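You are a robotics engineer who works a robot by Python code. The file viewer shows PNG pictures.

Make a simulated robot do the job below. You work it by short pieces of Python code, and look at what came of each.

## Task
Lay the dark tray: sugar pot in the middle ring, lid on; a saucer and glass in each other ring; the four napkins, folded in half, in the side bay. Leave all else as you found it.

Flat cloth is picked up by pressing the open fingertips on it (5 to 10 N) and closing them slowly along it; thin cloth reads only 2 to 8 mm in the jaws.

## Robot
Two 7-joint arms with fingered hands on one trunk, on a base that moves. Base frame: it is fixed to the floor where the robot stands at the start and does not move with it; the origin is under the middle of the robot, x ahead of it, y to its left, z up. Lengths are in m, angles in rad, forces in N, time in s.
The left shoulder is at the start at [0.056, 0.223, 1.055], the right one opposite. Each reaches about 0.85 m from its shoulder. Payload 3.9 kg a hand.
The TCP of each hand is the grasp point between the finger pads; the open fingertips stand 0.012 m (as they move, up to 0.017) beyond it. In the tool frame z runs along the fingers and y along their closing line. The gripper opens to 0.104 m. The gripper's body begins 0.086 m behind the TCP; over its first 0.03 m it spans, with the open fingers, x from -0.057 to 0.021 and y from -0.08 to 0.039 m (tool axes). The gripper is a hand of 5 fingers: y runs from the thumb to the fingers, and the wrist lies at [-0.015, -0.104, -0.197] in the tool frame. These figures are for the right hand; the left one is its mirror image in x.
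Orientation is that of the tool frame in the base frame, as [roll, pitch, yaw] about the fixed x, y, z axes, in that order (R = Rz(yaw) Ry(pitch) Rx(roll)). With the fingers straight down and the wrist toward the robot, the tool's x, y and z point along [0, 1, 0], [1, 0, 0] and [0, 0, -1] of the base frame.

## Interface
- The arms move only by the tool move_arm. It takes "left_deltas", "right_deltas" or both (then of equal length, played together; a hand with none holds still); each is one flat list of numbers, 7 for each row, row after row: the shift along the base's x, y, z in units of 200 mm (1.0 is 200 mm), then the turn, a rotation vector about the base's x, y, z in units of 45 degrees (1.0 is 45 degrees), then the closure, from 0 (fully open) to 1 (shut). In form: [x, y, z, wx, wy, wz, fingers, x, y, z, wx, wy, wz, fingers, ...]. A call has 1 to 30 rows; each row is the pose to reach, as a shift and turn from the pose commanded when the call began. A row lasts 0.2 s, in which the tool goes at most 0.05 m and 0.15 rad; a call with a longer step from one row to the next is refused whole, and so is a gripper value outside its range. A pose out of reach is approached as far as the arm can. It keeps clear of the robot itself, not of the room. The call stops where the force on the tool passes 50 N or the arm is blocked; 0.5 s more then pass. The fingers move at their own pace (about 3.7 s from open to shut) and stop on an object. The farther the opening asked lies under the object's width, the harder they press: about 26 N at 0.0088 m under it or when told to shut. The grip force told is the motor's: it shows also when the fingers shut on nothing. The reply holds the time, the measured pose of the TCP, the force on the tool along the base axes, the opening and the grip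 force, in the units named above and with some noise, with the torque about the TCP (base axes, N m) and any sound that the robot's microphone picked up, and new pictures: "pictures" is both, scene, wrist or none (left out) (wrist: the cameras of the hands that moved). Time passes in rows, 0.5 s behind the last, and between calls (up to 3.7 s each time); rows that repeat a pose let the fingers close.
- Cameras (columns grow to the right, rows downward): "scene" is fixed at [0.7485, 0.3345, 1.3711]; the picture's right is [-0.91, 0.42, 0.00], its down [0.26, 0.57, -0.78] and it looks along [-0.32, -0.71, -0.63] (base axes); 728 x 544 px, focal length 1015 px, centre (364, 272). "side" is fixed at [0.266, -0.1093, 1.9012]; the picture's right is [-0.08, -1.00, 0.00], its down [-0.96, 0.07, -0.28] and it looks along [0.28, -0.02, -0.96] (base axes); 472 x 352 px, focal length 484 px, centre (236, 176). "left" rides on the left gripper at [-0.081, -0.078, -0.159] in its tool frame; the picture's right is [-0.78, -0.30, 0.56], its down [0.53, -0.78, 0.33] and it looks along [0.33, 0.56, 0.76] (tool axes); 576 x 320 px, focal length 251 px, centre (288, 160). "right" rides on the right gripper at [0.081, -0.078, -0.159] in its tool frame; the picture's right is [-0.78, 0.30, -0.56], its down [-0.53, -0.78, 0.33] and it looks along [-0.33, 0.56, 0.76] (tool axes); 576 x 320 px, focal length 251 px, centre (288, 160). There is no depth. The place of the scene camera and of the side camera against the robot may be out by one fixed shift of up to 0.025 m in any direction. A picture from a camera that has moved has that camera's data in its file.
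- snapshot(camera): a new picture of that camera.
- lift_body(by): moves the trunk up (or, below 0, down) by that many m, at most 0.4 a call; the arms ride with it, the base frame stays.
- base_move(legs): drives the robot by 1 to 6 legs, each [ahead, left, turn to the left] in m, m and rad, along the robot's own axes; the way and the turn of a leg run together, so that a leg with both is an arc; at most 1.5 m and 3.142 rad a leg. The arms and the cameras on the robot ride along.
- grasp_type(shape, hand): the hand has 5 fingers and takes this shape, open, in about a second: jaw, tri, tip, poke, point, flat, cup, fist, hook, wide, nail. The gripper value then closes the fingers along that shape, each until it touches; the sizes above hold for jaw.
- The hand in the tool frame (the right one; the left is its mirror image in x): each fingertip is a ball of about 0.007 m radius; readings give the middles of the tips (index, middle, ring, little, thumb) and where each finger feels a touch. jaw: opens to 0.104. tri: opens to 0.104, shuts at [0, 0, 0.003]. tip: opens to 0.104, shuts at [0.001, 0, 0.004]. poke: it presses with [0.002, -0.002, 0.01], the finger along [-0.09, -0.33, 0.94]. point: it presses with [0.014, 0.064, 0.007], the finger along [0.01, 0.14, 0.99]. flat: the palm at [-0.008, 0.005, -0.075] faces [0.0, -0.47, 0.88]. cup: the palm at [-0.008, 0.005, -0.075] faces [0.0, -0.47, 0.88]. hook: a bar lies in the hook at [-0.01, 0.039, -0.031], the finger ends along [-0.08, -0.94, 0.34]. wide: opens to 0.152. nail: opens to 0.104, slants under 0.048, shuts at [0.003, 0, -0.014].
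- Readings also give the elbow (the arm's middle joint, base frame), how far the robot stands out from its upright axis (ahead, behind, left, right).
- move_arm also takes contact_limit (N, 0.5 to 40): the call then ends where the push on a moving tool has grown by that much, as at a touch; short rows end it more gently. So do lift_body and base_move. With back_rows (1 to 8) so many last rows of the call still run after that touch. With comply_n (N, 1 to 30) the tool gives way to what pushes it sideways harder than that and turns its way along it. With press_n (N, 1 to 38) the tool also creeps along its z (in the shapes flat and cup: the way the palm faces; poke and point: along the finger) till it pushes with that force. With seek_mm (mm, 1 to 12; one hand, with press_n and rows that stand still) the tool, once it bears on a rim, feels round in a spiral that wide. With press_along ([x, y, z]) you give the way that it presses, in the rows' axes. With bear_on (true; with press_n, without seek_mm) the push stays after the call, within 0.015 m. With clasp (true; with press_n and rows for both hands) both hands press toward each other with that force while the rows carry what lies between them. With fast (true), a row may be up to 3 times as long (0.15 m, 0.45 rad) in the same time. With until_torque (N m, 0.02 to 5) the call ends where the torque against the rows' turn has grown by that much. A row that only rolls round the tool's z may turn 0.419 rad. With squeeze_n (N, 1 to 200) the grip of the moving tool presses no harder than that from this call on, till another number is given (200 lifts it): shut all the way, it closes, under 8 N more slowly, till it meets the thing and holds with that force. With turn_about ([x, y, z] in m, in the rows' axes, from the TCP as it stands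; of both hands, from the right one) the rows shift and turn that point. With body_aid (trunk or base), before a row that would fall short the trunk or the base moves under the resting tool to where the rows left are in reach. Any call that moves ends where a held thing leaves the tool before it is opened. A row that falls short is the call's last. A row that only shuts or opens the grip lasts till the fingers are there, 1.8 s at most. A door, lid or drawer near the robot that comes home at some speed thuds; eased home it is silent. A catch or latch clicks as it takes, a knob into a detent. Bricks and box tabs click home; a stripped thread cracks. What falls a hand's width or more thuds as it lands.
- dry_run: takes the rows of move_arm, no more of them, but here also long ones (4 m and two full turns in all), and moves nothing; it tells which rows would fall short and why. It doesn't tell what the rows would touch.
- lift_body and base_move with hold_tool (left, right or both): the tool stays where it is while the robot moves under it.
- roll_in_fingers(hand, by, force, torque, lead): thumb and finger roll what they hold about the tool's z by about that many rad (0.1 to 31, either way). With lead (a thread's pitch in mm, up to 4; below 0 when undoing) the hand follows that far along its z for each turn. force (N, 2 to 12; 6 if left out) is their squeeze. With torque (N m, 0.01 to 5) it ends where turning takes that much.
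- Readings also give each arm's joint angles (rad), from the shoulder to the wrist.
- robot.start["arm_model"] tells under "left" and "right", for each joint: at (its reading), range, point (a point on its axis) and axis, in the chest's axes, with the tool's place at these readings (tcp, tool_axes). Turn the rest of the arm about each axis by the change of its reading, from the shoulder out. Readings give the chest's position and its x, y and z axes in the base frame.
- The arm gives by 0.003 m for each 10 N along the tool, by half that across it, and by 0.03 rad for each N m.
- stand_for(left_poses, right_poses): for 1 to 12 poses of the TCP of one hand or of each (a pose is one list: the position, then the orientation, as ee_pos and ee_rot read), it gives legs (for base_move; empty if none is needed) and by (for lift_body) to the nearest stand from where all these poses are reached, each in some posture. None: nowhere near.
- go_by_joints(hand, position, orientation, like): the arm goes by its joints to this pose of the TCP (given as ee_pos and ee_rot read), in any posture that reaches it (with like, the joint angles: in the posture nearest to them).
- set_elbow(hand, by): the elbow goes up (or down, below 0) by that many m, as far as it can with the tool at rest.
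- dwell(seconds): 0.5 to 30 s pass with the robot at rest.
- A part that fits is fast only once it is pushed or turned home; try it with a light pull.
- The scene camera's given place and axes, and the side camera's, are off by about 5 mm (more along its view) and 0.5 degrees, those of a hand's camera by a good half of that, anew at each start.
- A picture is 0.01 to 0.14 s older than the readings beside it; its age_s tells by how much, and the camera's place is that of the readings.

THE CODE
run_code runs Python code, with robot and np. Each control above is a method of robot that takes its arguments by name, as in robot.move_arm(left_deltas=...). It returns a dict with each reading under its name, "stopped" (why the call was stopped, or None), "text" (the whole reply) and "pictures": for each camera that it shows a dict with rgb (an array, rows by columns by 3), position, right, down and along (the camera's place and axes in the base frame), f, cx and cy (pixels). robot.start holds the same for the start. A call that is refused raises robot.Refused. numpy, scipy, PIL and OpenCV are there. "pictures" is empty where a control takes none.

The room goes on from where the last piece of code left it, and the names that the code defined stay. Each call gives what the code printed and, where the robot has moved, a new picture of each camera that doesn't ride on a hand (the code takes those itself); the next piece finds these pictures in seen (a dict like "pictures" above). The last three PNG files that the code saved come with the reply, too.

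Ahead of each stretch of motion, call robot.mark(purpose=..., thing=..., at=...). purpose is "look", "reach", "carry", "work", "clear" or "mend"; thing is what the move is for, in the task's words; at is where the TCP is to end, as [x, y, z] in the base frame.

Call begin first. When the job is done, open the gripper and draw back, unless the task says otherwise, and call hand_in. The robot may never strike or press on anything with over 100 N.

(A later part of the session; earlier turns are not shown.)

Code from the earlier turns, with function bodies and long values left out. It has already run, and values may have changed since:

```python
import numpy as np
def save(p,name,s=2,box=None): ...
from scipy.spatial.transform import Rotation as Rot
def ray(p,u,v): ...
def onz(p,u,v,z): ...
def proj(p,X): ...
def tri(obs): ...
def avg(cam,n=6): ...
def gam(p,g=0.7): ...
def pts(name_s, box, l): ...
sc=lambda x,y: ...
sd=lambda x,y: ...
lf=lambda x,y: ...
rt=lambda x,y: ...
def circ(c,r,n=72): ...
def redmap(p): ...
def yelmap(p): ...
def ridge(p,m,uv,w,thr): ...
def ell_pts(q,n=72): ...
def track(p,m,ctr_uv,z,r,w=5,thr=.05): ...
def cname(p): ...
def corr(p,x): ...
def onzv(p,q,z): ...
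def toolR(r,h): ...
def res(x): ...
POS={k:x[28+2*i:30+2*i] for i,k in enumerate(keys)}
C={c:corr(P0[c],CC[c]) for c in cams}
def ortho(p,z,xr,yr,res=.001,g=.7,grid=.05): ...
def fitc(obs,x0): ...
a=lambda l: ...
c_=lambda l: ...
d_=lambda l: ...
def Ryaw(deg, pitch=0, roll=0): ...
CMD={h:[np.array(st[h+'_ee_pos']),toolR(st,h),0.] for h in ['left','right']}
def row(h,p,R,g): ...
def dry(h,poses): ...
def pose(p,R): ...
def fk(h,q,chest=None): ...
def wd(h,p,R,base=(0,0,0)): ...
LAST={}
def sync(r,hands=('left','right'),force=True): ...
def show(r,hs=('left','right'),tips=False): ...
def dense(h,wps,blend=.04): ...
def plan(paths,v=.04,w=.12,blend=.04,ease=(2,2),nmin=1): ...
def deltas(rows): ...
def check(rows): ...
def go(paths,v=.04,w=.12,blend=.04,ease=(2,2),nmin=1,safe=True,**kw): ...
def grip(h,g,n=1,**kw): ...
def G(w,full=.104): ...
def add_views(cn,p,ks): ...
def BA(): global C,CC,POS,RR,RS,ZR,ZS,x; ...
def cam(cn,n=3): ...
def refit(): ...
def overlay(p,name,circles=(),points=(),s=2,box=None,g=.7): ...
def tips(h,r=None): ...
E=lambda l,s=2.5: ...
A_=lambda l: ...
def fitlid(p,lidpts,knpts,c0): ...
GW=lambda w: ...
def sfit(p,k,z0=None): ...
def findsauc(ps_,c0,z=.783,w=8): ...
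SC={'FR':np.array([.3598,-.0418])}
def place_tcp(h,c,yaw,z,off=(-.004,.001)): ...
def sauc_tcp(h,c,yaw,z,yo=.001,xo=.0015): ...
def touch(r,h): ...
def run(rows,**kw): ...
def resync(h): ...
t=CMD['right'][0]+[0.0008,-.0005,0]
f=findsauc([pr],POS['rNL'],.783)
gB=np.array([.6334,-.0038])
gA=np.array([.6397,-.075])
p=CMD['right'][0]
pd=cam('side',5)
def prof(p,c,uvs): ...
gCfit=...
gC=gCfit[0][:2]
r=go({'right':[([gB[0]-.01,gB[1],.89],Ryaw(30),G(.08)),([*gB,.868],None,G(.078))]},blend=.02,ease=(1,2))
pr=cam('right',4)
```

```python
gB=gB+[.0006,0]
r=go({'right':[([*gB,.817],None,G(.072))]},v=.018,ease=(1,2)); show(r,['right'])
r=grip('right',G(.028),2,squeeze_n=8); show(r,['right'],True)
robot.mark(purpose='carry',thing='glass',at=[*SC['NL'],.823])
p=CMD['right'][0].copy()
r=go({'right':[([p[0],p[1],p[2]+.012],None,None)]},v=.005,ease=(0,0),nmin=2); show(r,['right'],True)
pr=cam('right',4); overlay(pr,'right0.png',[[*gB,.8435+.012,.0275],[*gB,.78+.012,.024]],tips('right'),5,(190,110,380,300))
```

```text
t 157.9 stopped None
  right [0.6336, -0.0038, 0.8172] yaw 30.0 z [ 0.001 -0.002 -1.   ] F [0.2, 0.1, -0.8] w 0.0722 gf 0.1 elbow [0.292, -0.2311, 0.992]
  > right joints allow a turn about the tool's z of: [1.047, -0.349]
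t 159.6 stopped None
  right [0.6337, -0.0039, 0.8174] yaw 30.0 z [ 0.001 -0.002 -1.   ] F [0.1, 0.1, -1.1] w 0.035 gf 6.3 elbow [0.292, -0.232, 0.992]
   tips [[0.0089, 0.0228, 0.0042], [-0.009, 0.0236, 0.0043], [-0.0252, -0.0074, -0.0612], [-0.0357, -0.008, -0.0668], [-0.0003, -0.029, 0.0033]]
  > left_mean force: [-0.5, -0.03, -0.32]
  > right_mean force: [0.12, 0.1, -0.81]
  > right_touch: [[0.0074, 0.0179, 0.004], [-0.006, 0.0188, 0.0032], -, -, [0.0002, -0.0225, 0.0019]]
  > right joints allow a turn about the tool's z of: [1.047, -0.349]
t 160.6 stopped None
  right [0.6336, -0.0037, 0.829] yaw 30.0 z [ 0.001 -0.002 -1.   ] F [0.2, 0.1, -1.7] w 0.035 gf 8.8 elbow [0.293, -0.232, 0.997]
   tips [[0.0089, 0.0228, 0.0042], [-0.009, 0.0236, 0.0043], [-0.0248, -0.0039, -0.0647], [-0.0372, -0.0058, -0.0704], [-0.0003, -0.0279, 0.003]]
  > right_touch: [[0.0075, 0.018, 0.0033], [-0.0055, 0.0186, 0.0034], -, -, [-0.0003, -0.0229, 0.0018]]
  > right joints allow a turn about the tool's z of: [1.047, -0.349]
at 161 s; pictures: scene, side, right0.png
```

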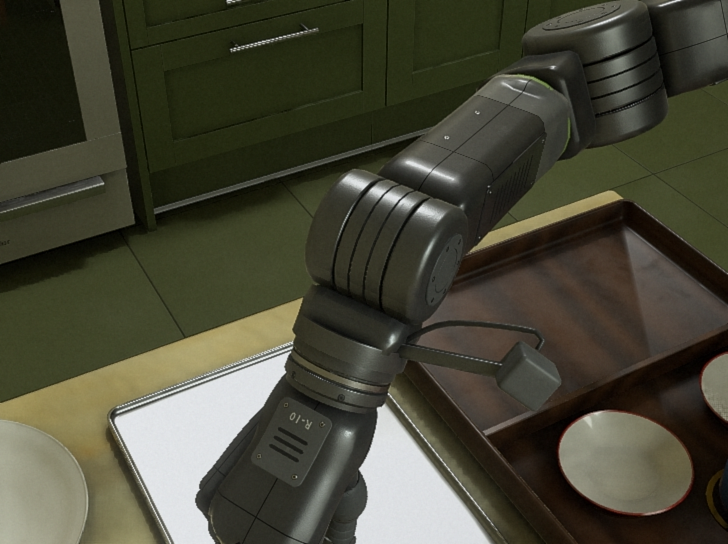

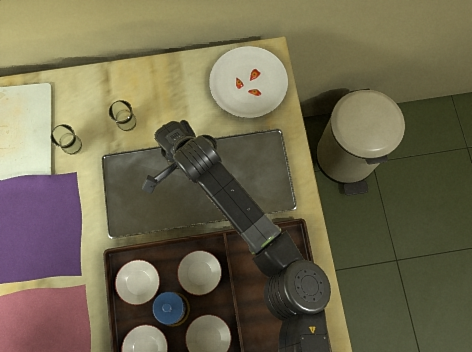

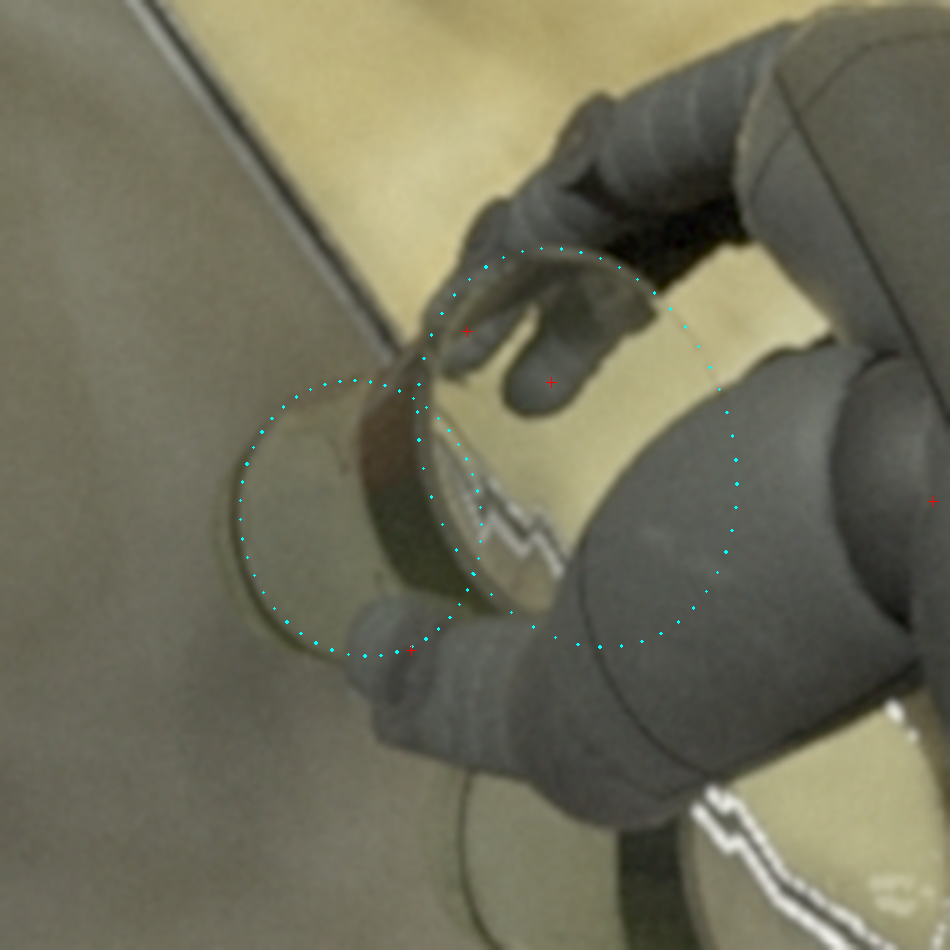

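```python
def glass_tcp(h,c,yaw,z,yo=-.001): return np.r_[np.array(c)-(Ryaw(yaw)@np.array([0,yo,0]))[:2],z]
p=CMD['right'][0].copy(); t=glass_tcp('right',SC['NL'],55,.833)
r=go({'right':[([p[0],p[1],.875],None,None),([.38,.115,.88],Ryaw(45),None),([t[0],t[1]+.005,.88],Ryaw(55),None),(t,None,None)]},v=.034,blend=.04,ease=(3,4)); show(r,['right'],True); resync('right')
pr=cam('right',4); z=r['right_ee_pos'][2]
overlay(pr,'right0.png',[[*SC['NL'],.8435+z-.8173,.0275],[*SC['NL'],.78+z-.8173,.024],[*SC['NL'],.783,.0502]],tips('right'),5,(180,120,380,320))
print(findsauc([pr],SC['NL'],.783),SC['NL'])
```

```text
t 164.8 stopped None
  right [0.2093, 0.0877, 0.8328] yaw 54.8 z [ 0.003  0.005 -1.   ] F [0.3, 0.3, -1.7] w 0.035 gf 8.2 elbow [0.276, -0.276, 0.946]
   tips [[0.0089, 0.0228, 0.0042], [-0.009, 0.0236, 0.0043], [-0.0248, -0.0039, -0.0647], [-0.0372, -0.0058, -0.0704], [-0.0003, -0.0279, 0.003]]
  > right_touch: [[0.0063, 0.0174, 0.0041], [-0.0058, 0.0186, 0.0037], -, -, [-0.0001, -0.0225, 0.0022]]
  > right joints allow a turn about the tool's z of: [1.745, -4.014]
[(61, array([0.2094, 0.0865, 0.051 ]), np.float64(0.0004))] [0.209  0.0865]
at 165 s; pictures: scene, side, right0.png
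```

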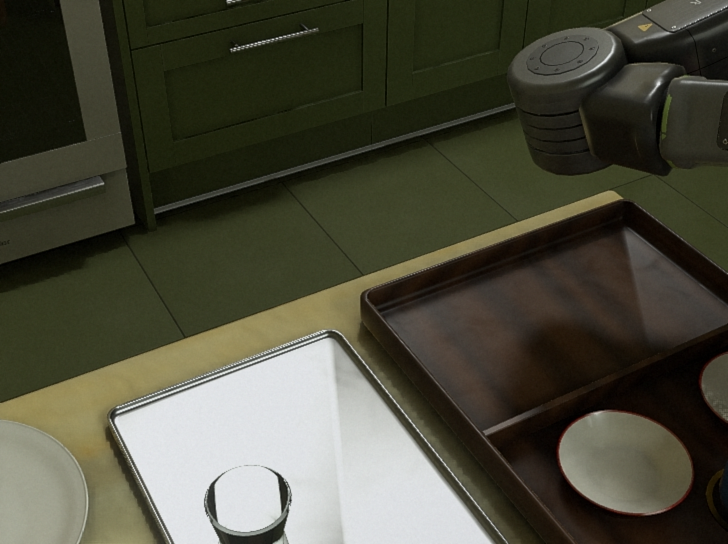

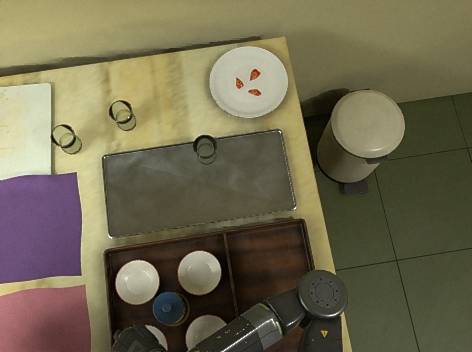

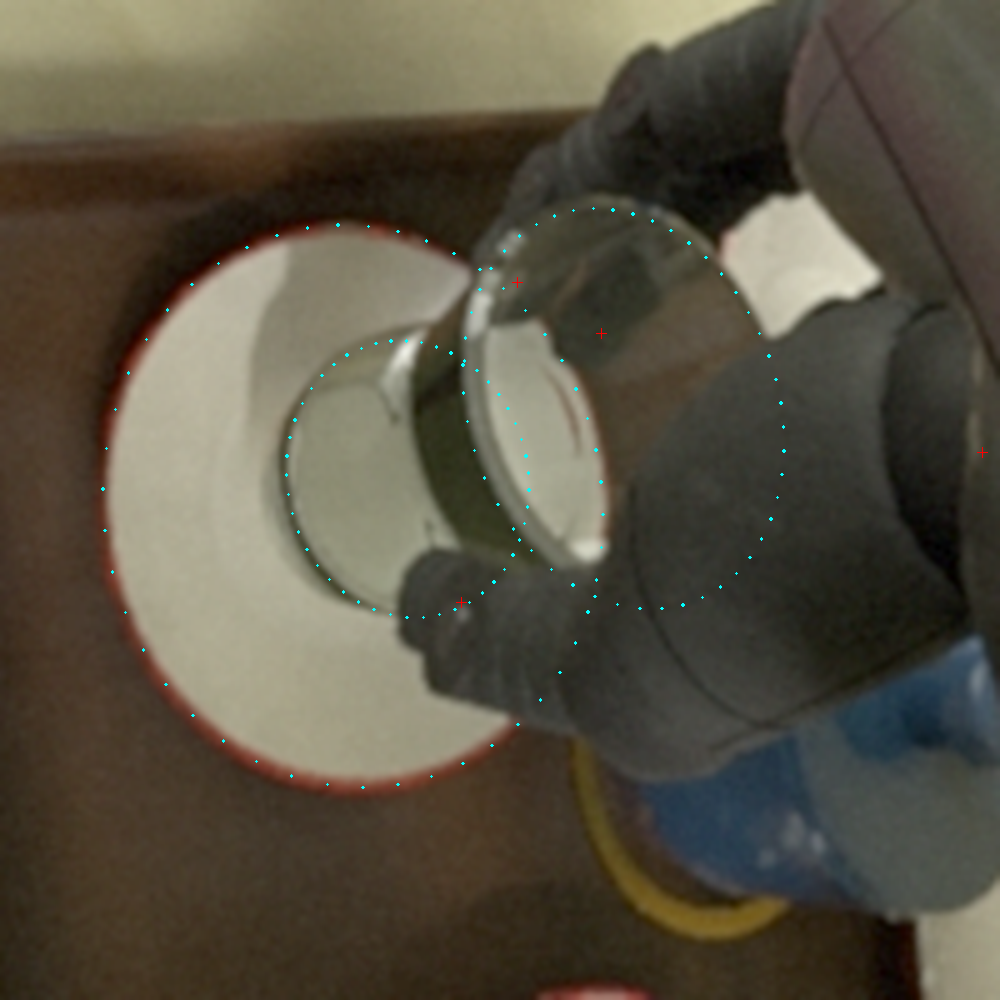

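```python
def set_glass(h,c,zmin=.816):
    t=CMD[h][0]
    r=go({h:[([t[0],t[1],zmin],None,None)]},v=.004,ease=(0,0),contact_limit=2); show(r,[h])
    if not r['stopped']: return False
    robot.mark(purpose='clear',thing='glass',at=[t[0],t[1],.89])
    r=grip(h,G(.078),2); show(r,[h],True)
    return r['%s_grip_width'%h]>.07
CMD['right'][0][:2]+=0
if set_glass('right',SC['NL']):
    z=LAST['r']['right_ee_pos'][2]
    pr=cam('right',4); overlay(pr,'right0.png',[[*SC['NL'],.8435+z-.8173,.0275],[*SC['NL'],.78+z-.8173,.024]],[],5,(180,120,380,320))
    robot.mark(purpose='reach',thing='glass',at=[*gA,.817])
    p=CMD['right'][0].copy()
    r=go({'right':[([p[0],p[1],.905],None,None),([gA[0]-.02,gA[1]+.005,.895],Ryaw(35),G(.078)),([*gA,.868],None,None)]},blend=.025,ease=(2,3)); show(r,['right']); resync('right')
    pr=cam('right',4); overlay(pr,'right.png',[[*gA,.8435,.0275]],tips('right'),5,(190,110,380,300))
```

```text
t 166.3 stopped stopped in row 5 (right hand): the force on the tool changed by as much as was asked; the commanded pose now lies on the row's line, as far along as the tool got
  right [0.2095, 0.0878, 0.8244] yaw 54.8 z [ 0.003  0.005 -1.   ] F [0.1, 0.3, -1.1] w 0.035 gf 7.6 elbow [0.273, -0.278, 0.941]
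  > right_touch: [[0.0063, 0.0183, 0.0044], [-0.0062, 0.0193, 0.0039], -, -, [-0.0005, -0.0233, 0.0025]]
  > right joints allow a turn about the tool's z of: [1.745, -4.014]
  > stopped in row 5 (right hand): the force on the tool changed by as much as was asked; the commanded pose now lies on the row's line, as far along as the tool got
t 168.2 stopped None
  right [0.2095, 0.0878, 0.8246] yaw 54.8 z [ 0.003  0.005 -1.   ] F [0.0, 0.1, -0.5] w 0.0802 gf 0.0 elbow [0.273, -0.278, 0.941]
   tips [[0.0096, 0.0461, 0.004], [-0.0082, 0.0457, 0.005], [-0.0256, -0.0076, -0.0562], [-0.0358, -0.0079, -0.0636], [0.0003, -0.0472, 0.0033]]
  > left_mean force: [-0.62, 0.18, -0.46]
  > right_mean force: [0.03, 0.13, -0.67]
  > right joints allow a turn about the tool's z of: [1.745, -4.014]
t 172.1 stopped None
  right [0.6393, -0.0753, 0.8671] yaw 35.1 z [-0.002  0.002 -1.   ] F [0.2, -0.1, -1.1] w 0.0802 gf 0.0 elbow [0.291, -0.278, 1.011]
  > right joints allow a turn about the tool's z of: [1.396, -0.349]
at 172 s; pictures: scene, side, right0.png, right.png
```

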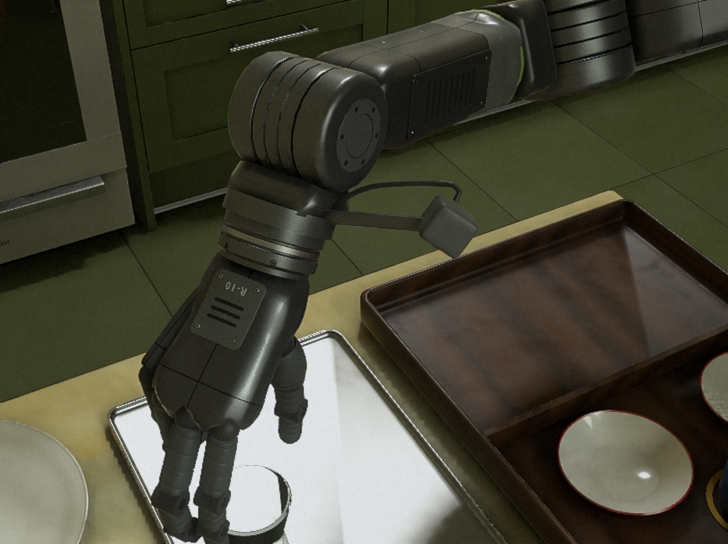

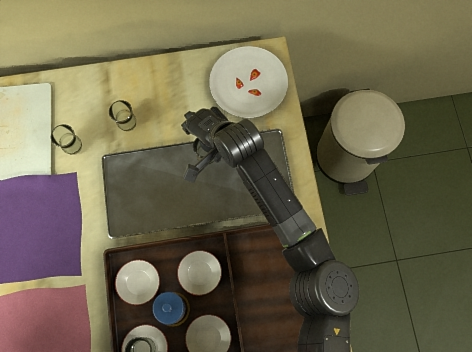

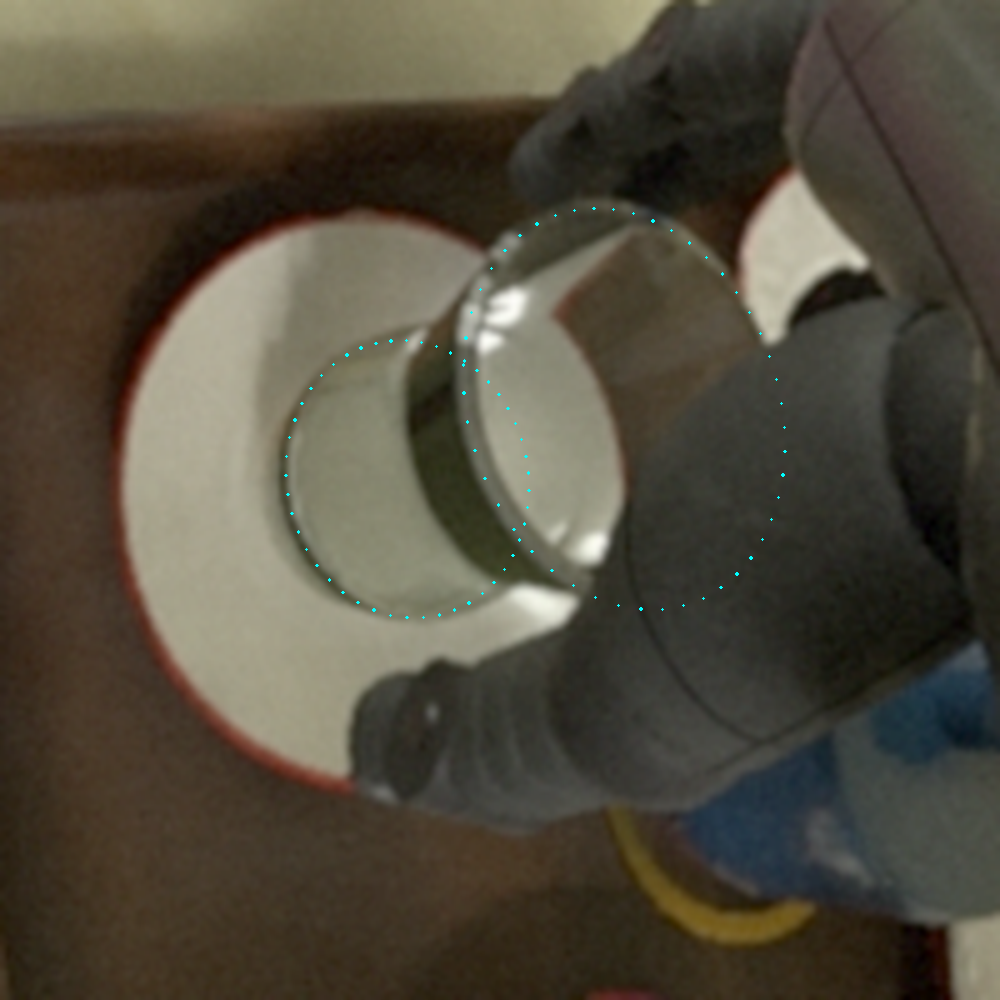

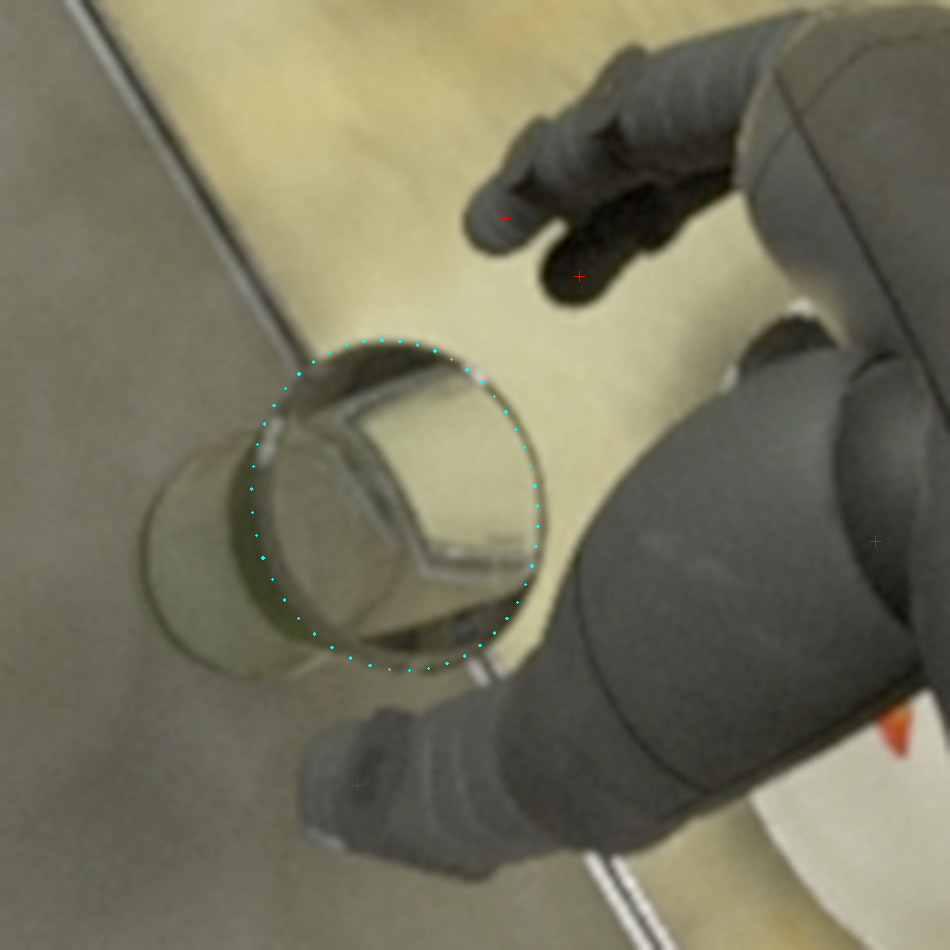

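```python
def pick_glass(h,c,z=.817):
    r=go({h:[([*c,z],None,G(.072))]},v=.018,ease=(1,2)); show(r,[h])
    r=grip(h,G(.028),2,squeeze_n=8); show(r,[h],True)
    T=touch(r,h); return all(T[i] for i in (0,1,4)) and .03<r[h+'_grip_width']<.042
gA=gA+[.0005,-.0003]
if pick_glass('right',gA):
    robot.mark(purpose='carry',thing='glass',at=[*SC['NR'],.824])
    p=CMD['right'][0].copy(); t=glass_tcp('right',SC['NR'],100,.833)
    r=go({'right':[([p[0],p[1],.875],None,None),([.33,-.085,.88],Ryaw(85),None),([t[0],t[1]-.003,.88],Ryaw(100),None),(t,None,None)]},v=.034,blend=.04,ease=(4,4)); show(r,['right'],True); resync('right')
    pr=cam('right',4); z=r['right_ee_pos'][2]
    overlay(pr,'right0.png',[[*SC['NR'],.8435+z-.8173,.0275],[*SC['NR'],.78+z-.8173,.024],[*SC['NR'],.783,.0502]],tips('right'),5,(180,120,380,320))
    print(findsauc([pr],SC['NR'],.783),SC['NR'])
```

```text
t 173.5 stopped None
  right [0.641, -0.0754, 0.8178] yaw 35.1 z [-0.     0.003 -1.   ] F [0.3, 0.1, -0.9] w 0.073 gf 0.0 elbow [0.287, -0.275, 0.987]
  > right joints allow a turn about the tool's z of: [1.396, -0.349]
t 175.7 stopped None
  right [0.6403, -0.0754, 0.8178] yaw 35.1 z [ 0.     0.003 -1.   ] F [0.2, -0.2, -0.8] w 0.0357 gf 8.4 elbow [0.287, -0.276, 0.986]
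   tips [[0.0087, 0.022, 0.0036], [-0.0085, 0.0241, 0.004], [-0.0248, -0.0062, -0.0634], [-0.0369, -0.0075, -0.0695], [-0.0004, -0.0284, 0.0026]]
  > left_mean force: [-0.37, -0.11, -0.27]
  > right_mean force: [0.22, 0.05, -0.72]
  > right_touch: [[0.007, 0.0182, 0.0041], [-0.0082, 0.0185, 0.004], -, -, [0.0, -0.0233, 0.0034]]
  > right joints allow a turn about the tool's z of: [1.396, -0.349]
t 180.3 stopped None
  right [0.2196, -0.0526, 0.8341] yaw 99.9 z [ 0.002 -0.001 -1.   ] F [0.0, 0.2, -1.7] w 0.0357 gf 8.0 elbow [0.192, -0.436, 0.941]
   tips [[0.0087, 0.022, 0.0036], [-0.0085, 0.0241, 0.004], [-0.0247, -0.0045, -0.0654], [-0.0366, -0.0055, -0.0701], [-0.0012, -0.0289, 0.0027]]
  > right_touch: [[0.0068, 0.0165, 0.0027], [-0.0081, 0.0194, 0.0021], -, -, [-0.0005, -0.023, 0.0014]]
  > right joints allow a turn about the tool's z of: [0.524, -3.316]
[(57, array([ 0.2181, -0.053 ,  0.0506]), np.float64(0.0001))] [ 0.2198 -0.053 ]
at 180 s; pictures: scene, side, right0.png
```

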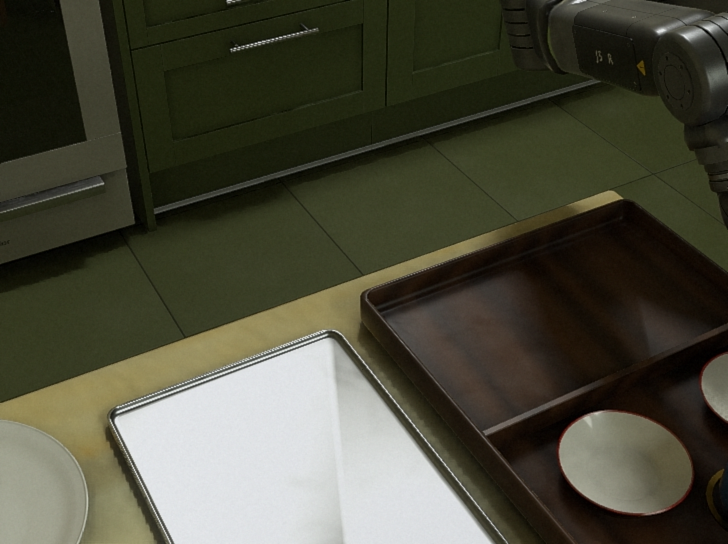

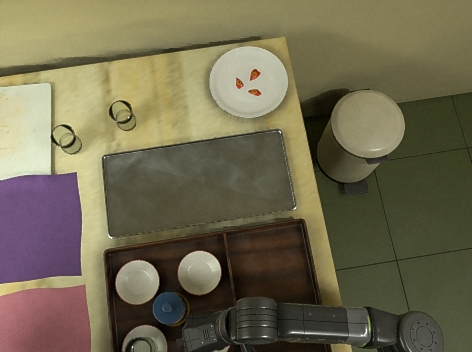

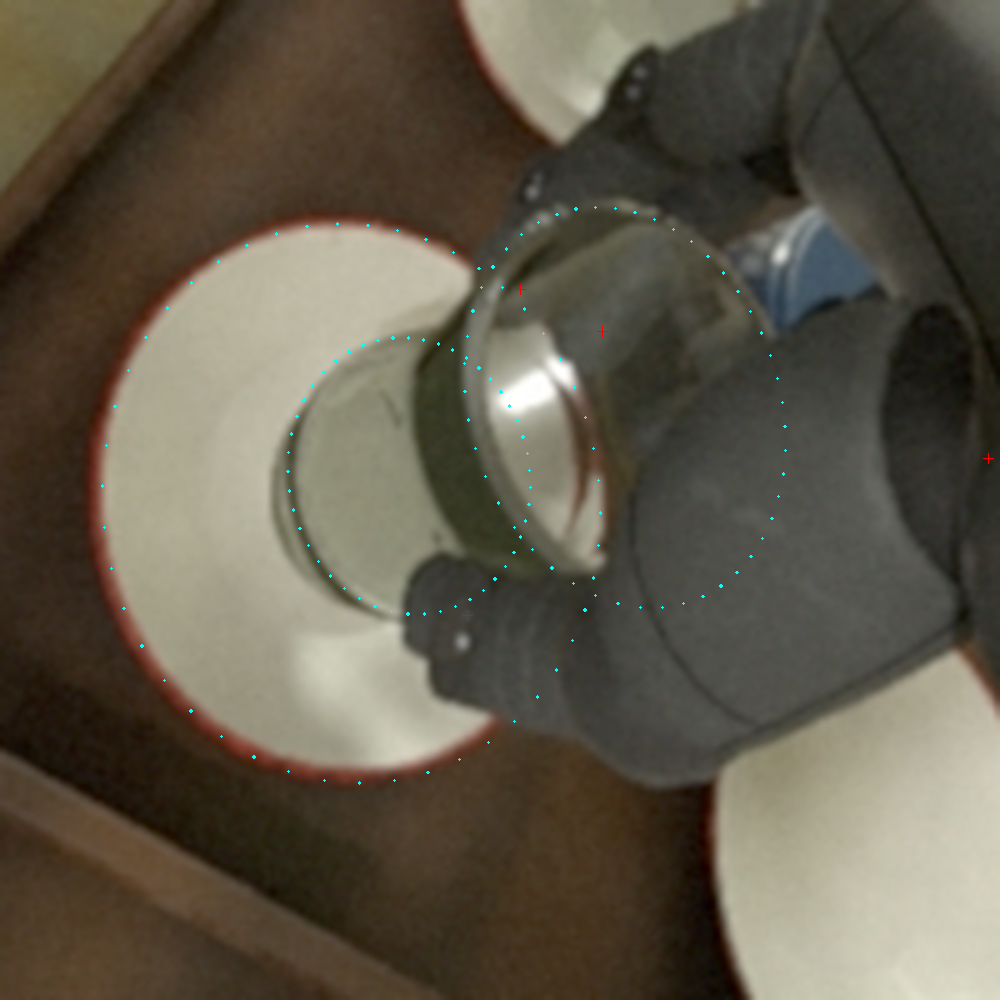

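```python
r=go({'right':[(CMD['right'][0]+[-.001,0,-.003],None,None)]},v=.004,ease=(0,0)) if False else None
def set_glass(h,dxy=(0,0),zmin=.816):
    t=CMD[h][0]+[*dxy,0]
    r=go({h:[([t[0],t[1],zmin],None,None)]},v=.004,ease=(0,0),contact_limit=2); show(r,[h])
    if not r['stopped']: return False
    robot.mark(purpose='clear',thing='glass',at=[t[0],t[1],.89])
    r=grip(h,G(.078),2); show(r,[h])
    return r['%s_grip_width'%h]>.07
def base_to(x,y,th,**kw):
    x0,y0,t0=LAST['r']['robot x, y, heading']; d=th-t0
    w=Rot.from_euler('z',-(t0+d/2)).as_matrix()[:2,:2]@np.array([x-x0,y-y0])
    if abs(d)>1e-4: w=w*(d/2)/np.sin(d/2)
    r=robot.base_move(legs=[[float(w[0]),float(w[1]),float(d)]],**kw); sync(r); print('base',r['robot x, y, heading'],r['stopped']); return r
if set_glass('right',(-.001,0)):
    p=CMD['right'][0].copy()
    r=go({'right':[([p[0],p[1],.905],None,None),([.28,-.27,.96],Ryaw(85),None)]},blend=.025,ease=(2,3)); show(r,['right'])
    robot.mark(purpose='reach',thing='glass',at=[*gC,.817])
    r=base_to(-.002,0,0); show(r)
    r=robot.grasp_type(shape='tri',hand='left'); LAST['r']=r; CMD['left'][2]=0
    print(check(plan({'left':[([gC[0]-.02,gC[1]+.01,.895],Ryaw(-12),G(.078)),([*gC,.868],None,None),([*gC,.815],None,None)]})))
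    pl=cam('left',4); overlay(pl,'left.png',[[*gC,.841,.0275]],[],2.5)
```

```text
t 181.8 stopped stopped in row 5 (right hand): the force on the tool changed by as much as was asked; the commanded pose now lies on the row's line, as far along as the tool got
  right [0.2195, -0.0527, 0.8237] yaw 99.9 z [ 0.002 -0.001 -1.   ] F [0.2, 0.1, -0.4] w 0.0361 gf 8.4 elbow [0.188, -0.437, 0.936]
  > right_touch: [[0.0076, 0.0167, 0.0037], [-0.0075, 0.0182, 0.003], -, -, [0.0008, -0.0231, 0.0021]]
  > right joints allow a turn about the tool's z of: [0.524, -3.316]
  > stopped in row 5 (right hand): the force on the tool changed by as much as was asked; the commanded pose now lies on the row's line, as far along as the tool got
t 183.5 stopped None
  right [0.219, -0.0524, 0.8238] yaw 99.9 z [ 0.002 -0.001 -1.   ] F [0.1, 0.1, -0.5] w 0.079 gf 0.1 elbow [0.188, -0.437, 0.936]
  > left_mean force: [-0.64, 0.03, 0.1]
  > right_mean force: [0.21, 0.06, -0.33]
  > right joints allow a turn about the tool's z of: [0.524, -3.316]
t 186.5 stopped None
  right [0.2799, -0.2699, 0.9598] yaw 84.9 z [-0.    -0.002 -1.   ] F [0.0, 0.2, -0.7] w 0.0794 gf 0.1 elbow [0.06, -0.537, 1.036]
  > right joints allow a turn about the tool's z of: [1.571, -2.618]
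base [-0.0022, -0.0012, -0.001] None
t 188.3 stopped None
  left [0.526, 0.3241, 0.9808] yaw -19.7 z [-0.    -0.002 -1.   ] F [-0.3, 0.2, -0.6] w 0.1113 gf 0.0 elbow [0.204, 0.516, 1.0389]
  right [0.358, -0.2933, 0.9601] yaw 80.6 z [-0.    -0.002 -1.   ] F [0.4, -0.1, -0.7] w 0.0794 gf 0.0 elbow [0.118, -0.544, 1.037]
(12, ['every row is in reach'])
at 189 s; pictures: scene, side, left.png
```

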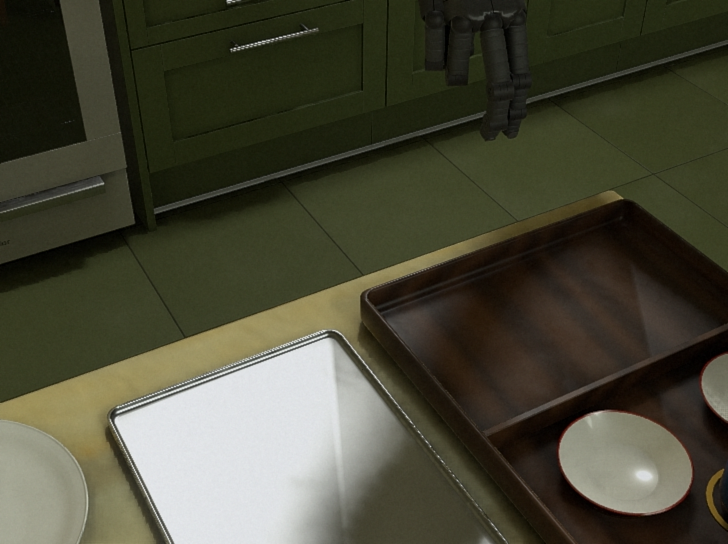

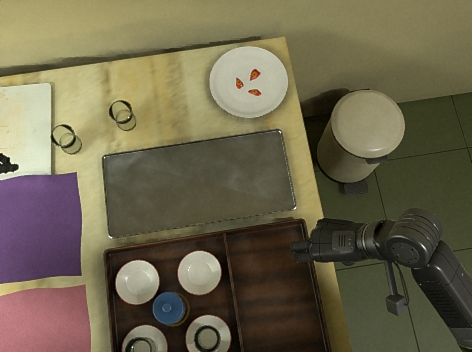

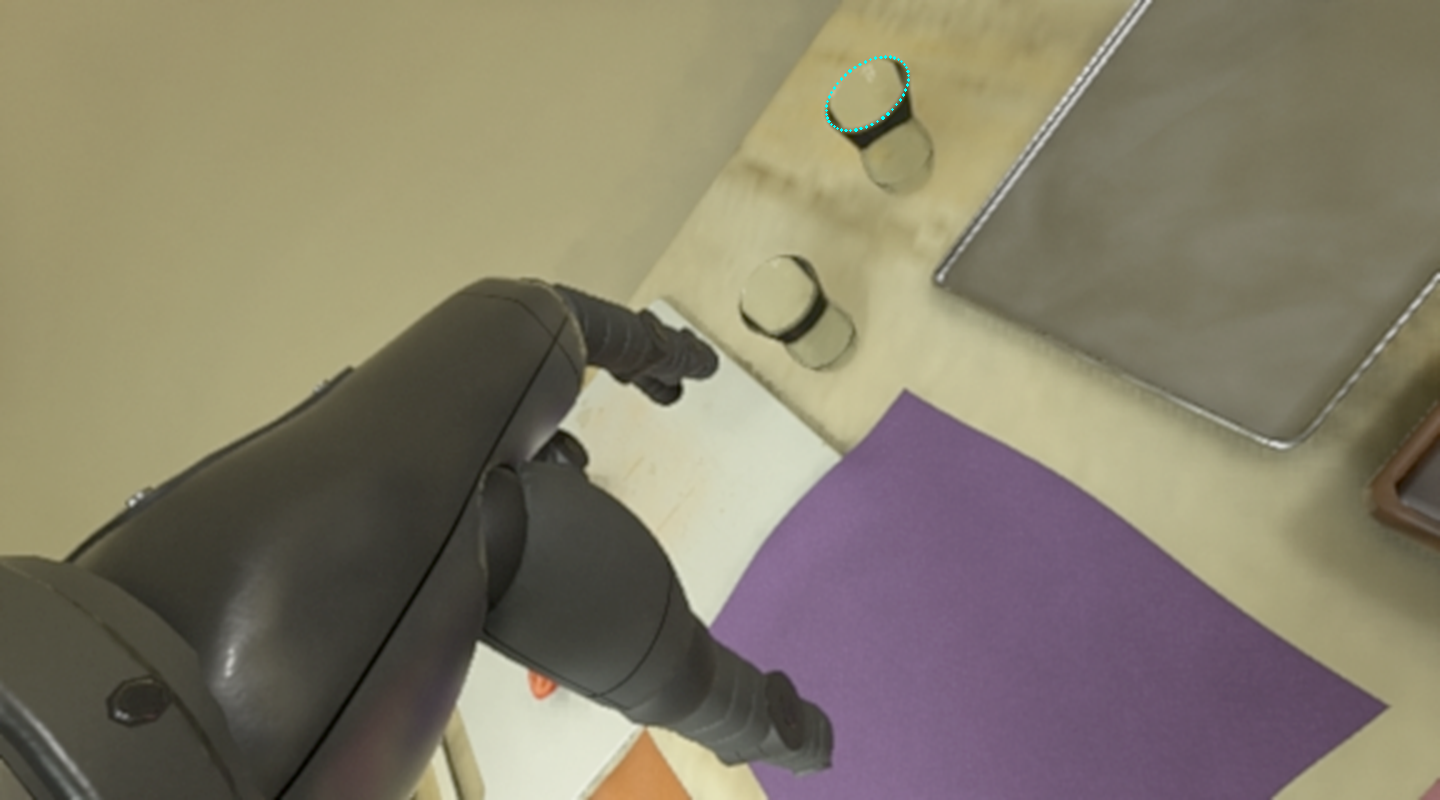

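```python
gDfit=fitc([(pl,pts(2.5,(0,0),[(739,305),(750,277),(772,259),(795,254),(814,270),(820,295),(808,322),(785,338),(762,335),(745,322)])),(C['side'],pts(3,(0,0),[(155,410),(165,383),(190,372),(215,384),(226,410),(214,435),(190,445),(165,435)]))],[.69,.25,.84,.028]); print(gDfit)
gD=gDfit[0][:2]
r=go({'left':[([gC[0]-.02,gC[1]+.015,.895],Ryaw(-12),G(.078)),([*gC,.866],None,None)]},blend=.025,ease=(2,3)); show(r,['left']); resync('left')
pl=cam('left',4); overlay(pl,'left.png',[[*gC,.841,.0275]],tips('left'),5,(196,110,386,300))
```

```text
(array([0.692 , 0.2519, 0.8379, 0.0288]), 0.0015)
t 192.6 stopped None
  left [0.7429, 0.1185, 0.8653] yaw -12.0 z [-0.004 -0.001 -1.   ] F [-0.6, 0.0, -0.3] w 0.0779 gf 0.1 elbow [0.374, 0.288, 1.016]
  > left joints allow a turn about the tool's z of: [0.524, -1.047]
at 193 s; pictures: scene, side, left.png
```

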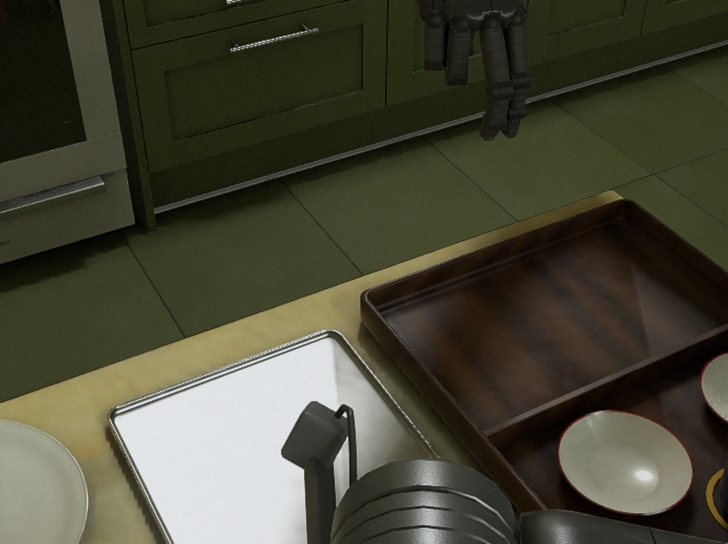

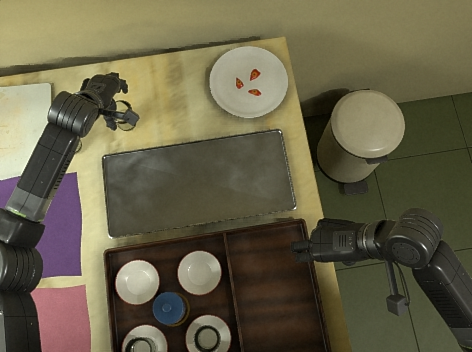

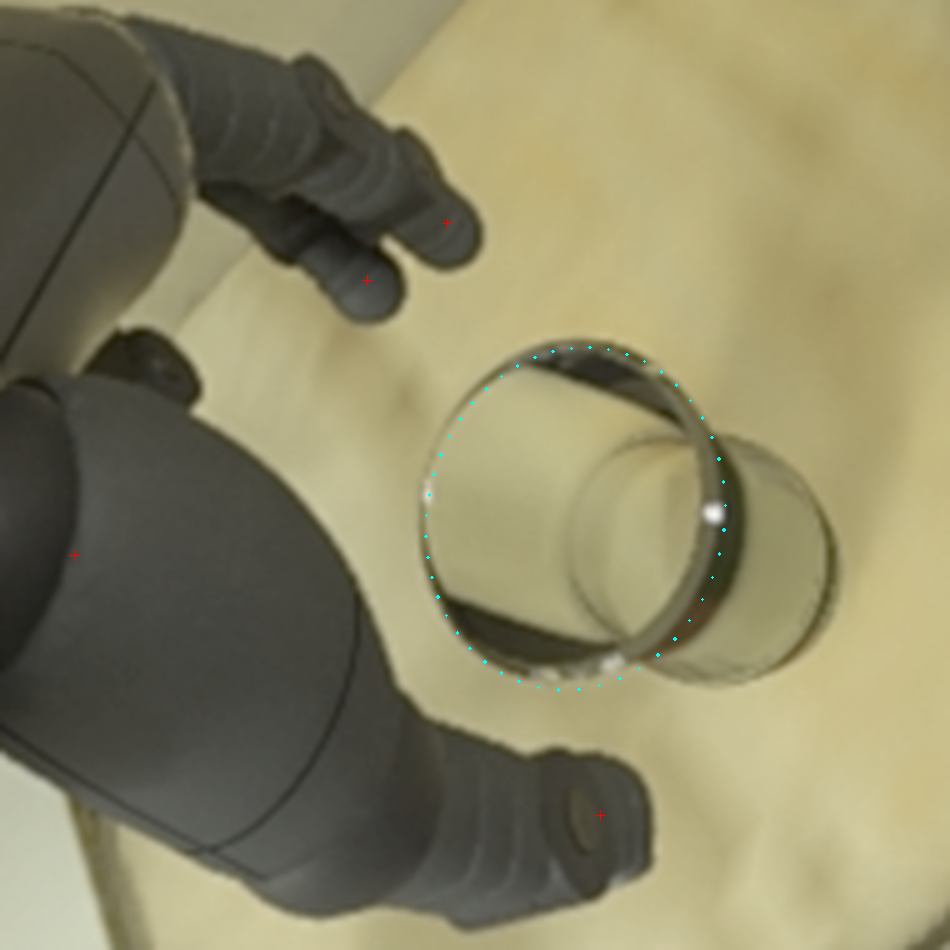

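```python
gC=gC+[.001,-.0002]
t=glass_tcp('left',SC['FR'],-72,.833)
path=lambda p:[([p[0],p[1],.875],None,None),([.47,-.02,.885],Ryaw(-55),None),([t[0]+.003,t[1],.88],Ryaw(-72),None),(t,None,None)]
print(check(plan({'left':path(gC)})))
if pick_glass('left',gC,.815):
    robot.mark(purpose='carry',thing='glass',at=[*SC['FR'],.824])
    p=CMD['left'][0].copy()
    r=go({'left':path(p)},v=.034,blend=.04,ease=(4,4)); show(r,['left'],True); resync('left')
    pl=cam('left',4); z=r['left_ee_pos'][2]
    overlay(pl,'left.png',[[*SC['FR'],.8435+z-.8173,.0275],[*SC['FR'],.78+z-.8173,.024],[*SC['FR'],.783,.0502]],tips('left'),5,(196,120,396,320))
    print(findsauc([pl],SC['FR'],.783),SC['FR'])
```

```text
(14, ['every row is in reach'])
t 194.1 stopped None
  left [0.7434, 0.1169, 0.815] yaw -12.0 z [-0.004 -0.001 -1.   ] F [-0.5, 0.4, -0.1] w 0.0741 gf 0.1 elbow [0.37, 0.285, 0.991]
  > left joints allow a turn about the tool's z of: [0.524, -0.873]
t 195.8 stopped None
  left [0.7436, 0.1167, 0.8153] yaw -12.0 z [-0.004 -0.001 -1.   ] F [-0.4, 0.1, -0.3] w 0.0388 gf 5.4 elbow [0.37, 0.284, 0.991]
   tips [[-0.0094, 0.0246, 0.0037], [0.0093, 0.024, 0.0042], [0.0245, -0.0065, -0.0611], [0.036, -0.0079, -0.0672], [-0.0002, -0.0289, 0.0028]]
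  > left_mean force: [-0.34, 0.16, -0.14]
  > left_touch: [[-0.0084, 0.0209, 0.0033], [0.0072, 0.019, 0.0034], -, -, [-0.0009, -0.0234, 0.0021]]
  > right_mean force: [0.18, -0.1, -0.98]
  > left joints allow a turn about the tool's z of: [0.524, -0.873]
t 200.1 stopped None
  left [0.3596, -0.0427, 0.8338] yaw -71.8 z [-0.002 -0.    -1.   ] F [-0.2, 0.0, -0.7] w 0.0372 gf 8.3 elbow [0.335, 0.353, 0.944]
   tips [[-0.0087, 0.024, 0.0047], [0.0073, 0.0229, 0.0041], [0.0252, -0.0032, -0.0656], [0.0371, -0.0056, -0.0702], [-0.0002, -0.0289, 0.0028]]
  > left_touch: [[-0.0087, 0.0194, 0.0034], [0.0072, 0.0193, 0.003], -, -, [-0.0011, -0.0234, 0.0017]]
  > left joints allow a turn about the tool's z of: [3.491, -2.269]
[(55, array([ 0.3623, -0.0425,  0.0506]), np.float64(0.0002))] [ 0.3598 -0.0418]
at 200 s; pictures: scene, side, left.png
```

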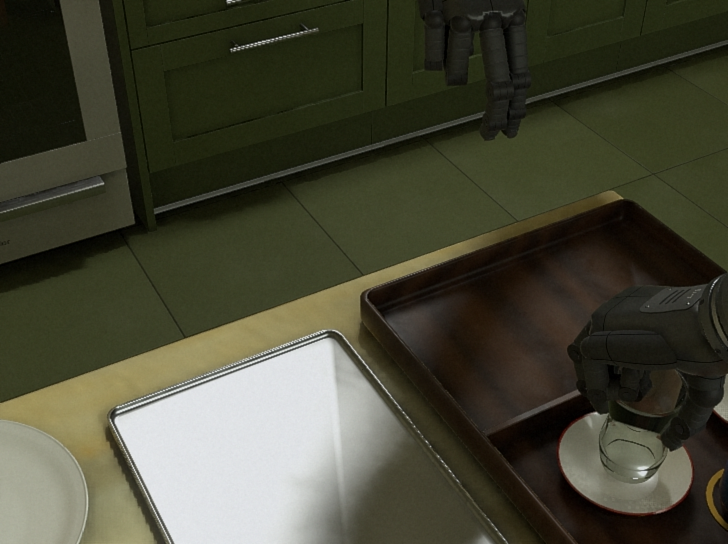

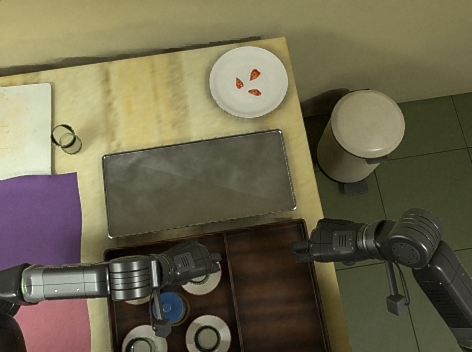

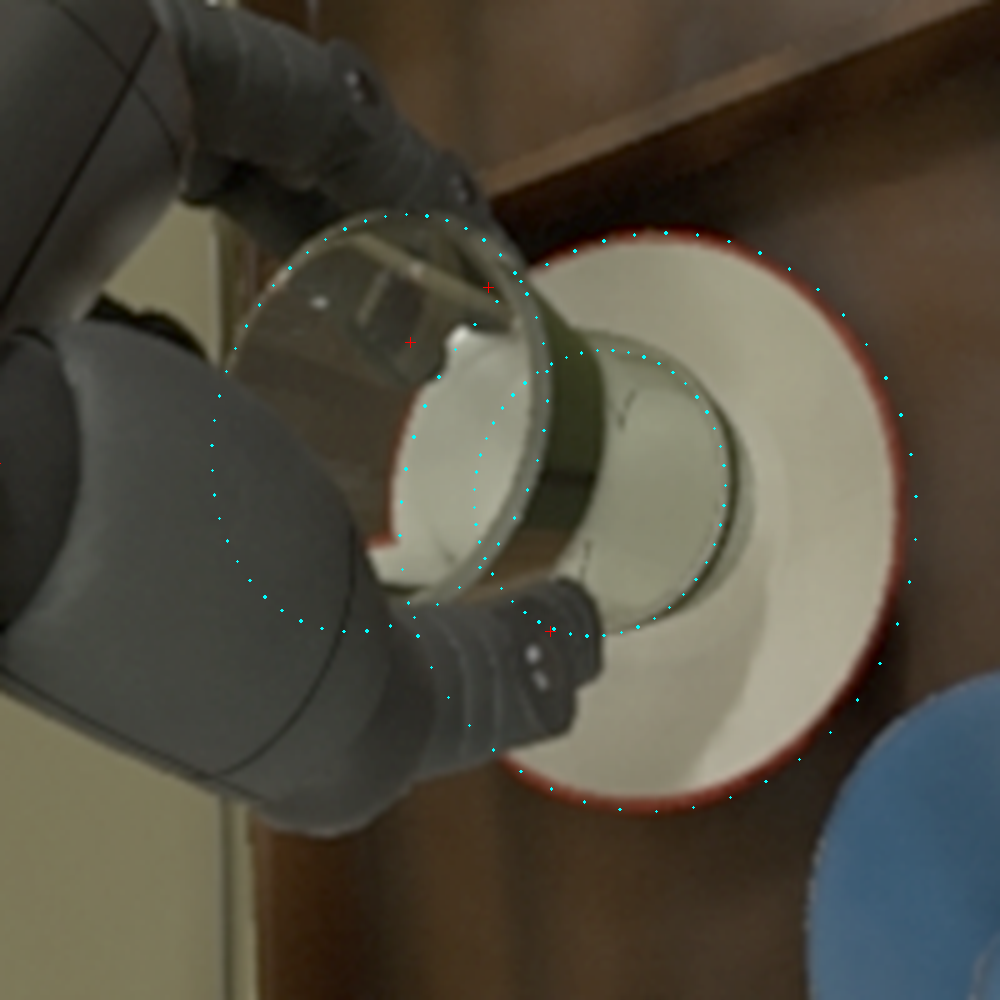

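```python
if set_glass('left',(.0025,.0005)):
    robot.mark(purpose='reach',thing='glass',at=[*gD,.815])
    p=CMD['left'][0].copy()
    r=go({'left':[([p[0],p[1],.905],None,None),([gD[0]-.02,gD[1]-.012,.895],Ryaw(-25),G(.078)),([*gD,.866],None,None)]},blend=.025,ease=(2,3)); show(r,['left']); resync('left')
    pl=cam('left',4); overlay(pl,'left.png',[[*gD,.841,.0275]],tips('left'),5,(196,110,386,300))
```

```text
t 201.4 stopped stopped in row 4 (left hand): the force on the tool changed by as much as was asked; the commanded pose now lies on the row's line, as far along as the tool got
  left [0.3613, -0.0425, 0.8253] yaw -71.7 z [-0.002 -0.    -1.   ] F [-0.4, 0.2, -1.0] w 0.0376 gf 8.1 elbow [0.332, 0.354, 0.939]
  > left_touch: [[-0.0079, 0.0187, 0.0033], [0.0068, 0.0176, 0.0033], -, -, [-0.0003, -0.0227, 0.0018]]
  > left joints allow a turn about the tool's z of: [3.491, -2.269]
  > stopped in row 4 (left hand): the force on the tool changed by as much as was asked; the commanded pose now lies on the row's line, as far along as the tool got
t 203.2 stopped None
  left [0.3612, -0.0427, 0.8258] yaw -71.8 z [-0.002 -0.    -1.   ] F [-0.5, 0.2, -0.2] w 0.0783 gf 0.2 elbow [0.333, 0.354, 0.939]
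  > left_mean force: [-0.41, 0.2, -0.54]
  > right_mean force: [-0.14, 0.1, -0.85]
  > left joints allow a turn about the tool's z of: [3.491, -2.269]
t 206.9 stopped None
  left [0.6924, 0.2519, 0.8661] yaw -25.4 z [ 0.004  0.    -1.   ] F [-0.6, -0.1, 0.1] w 0.0783 gf 0.2 elbow [0.322, 0.403, 0.994]
  > left joints allow a turn about the tool's z of: [0.698, -1.92]
at 207 s; pictures: scene, side, left.png
```

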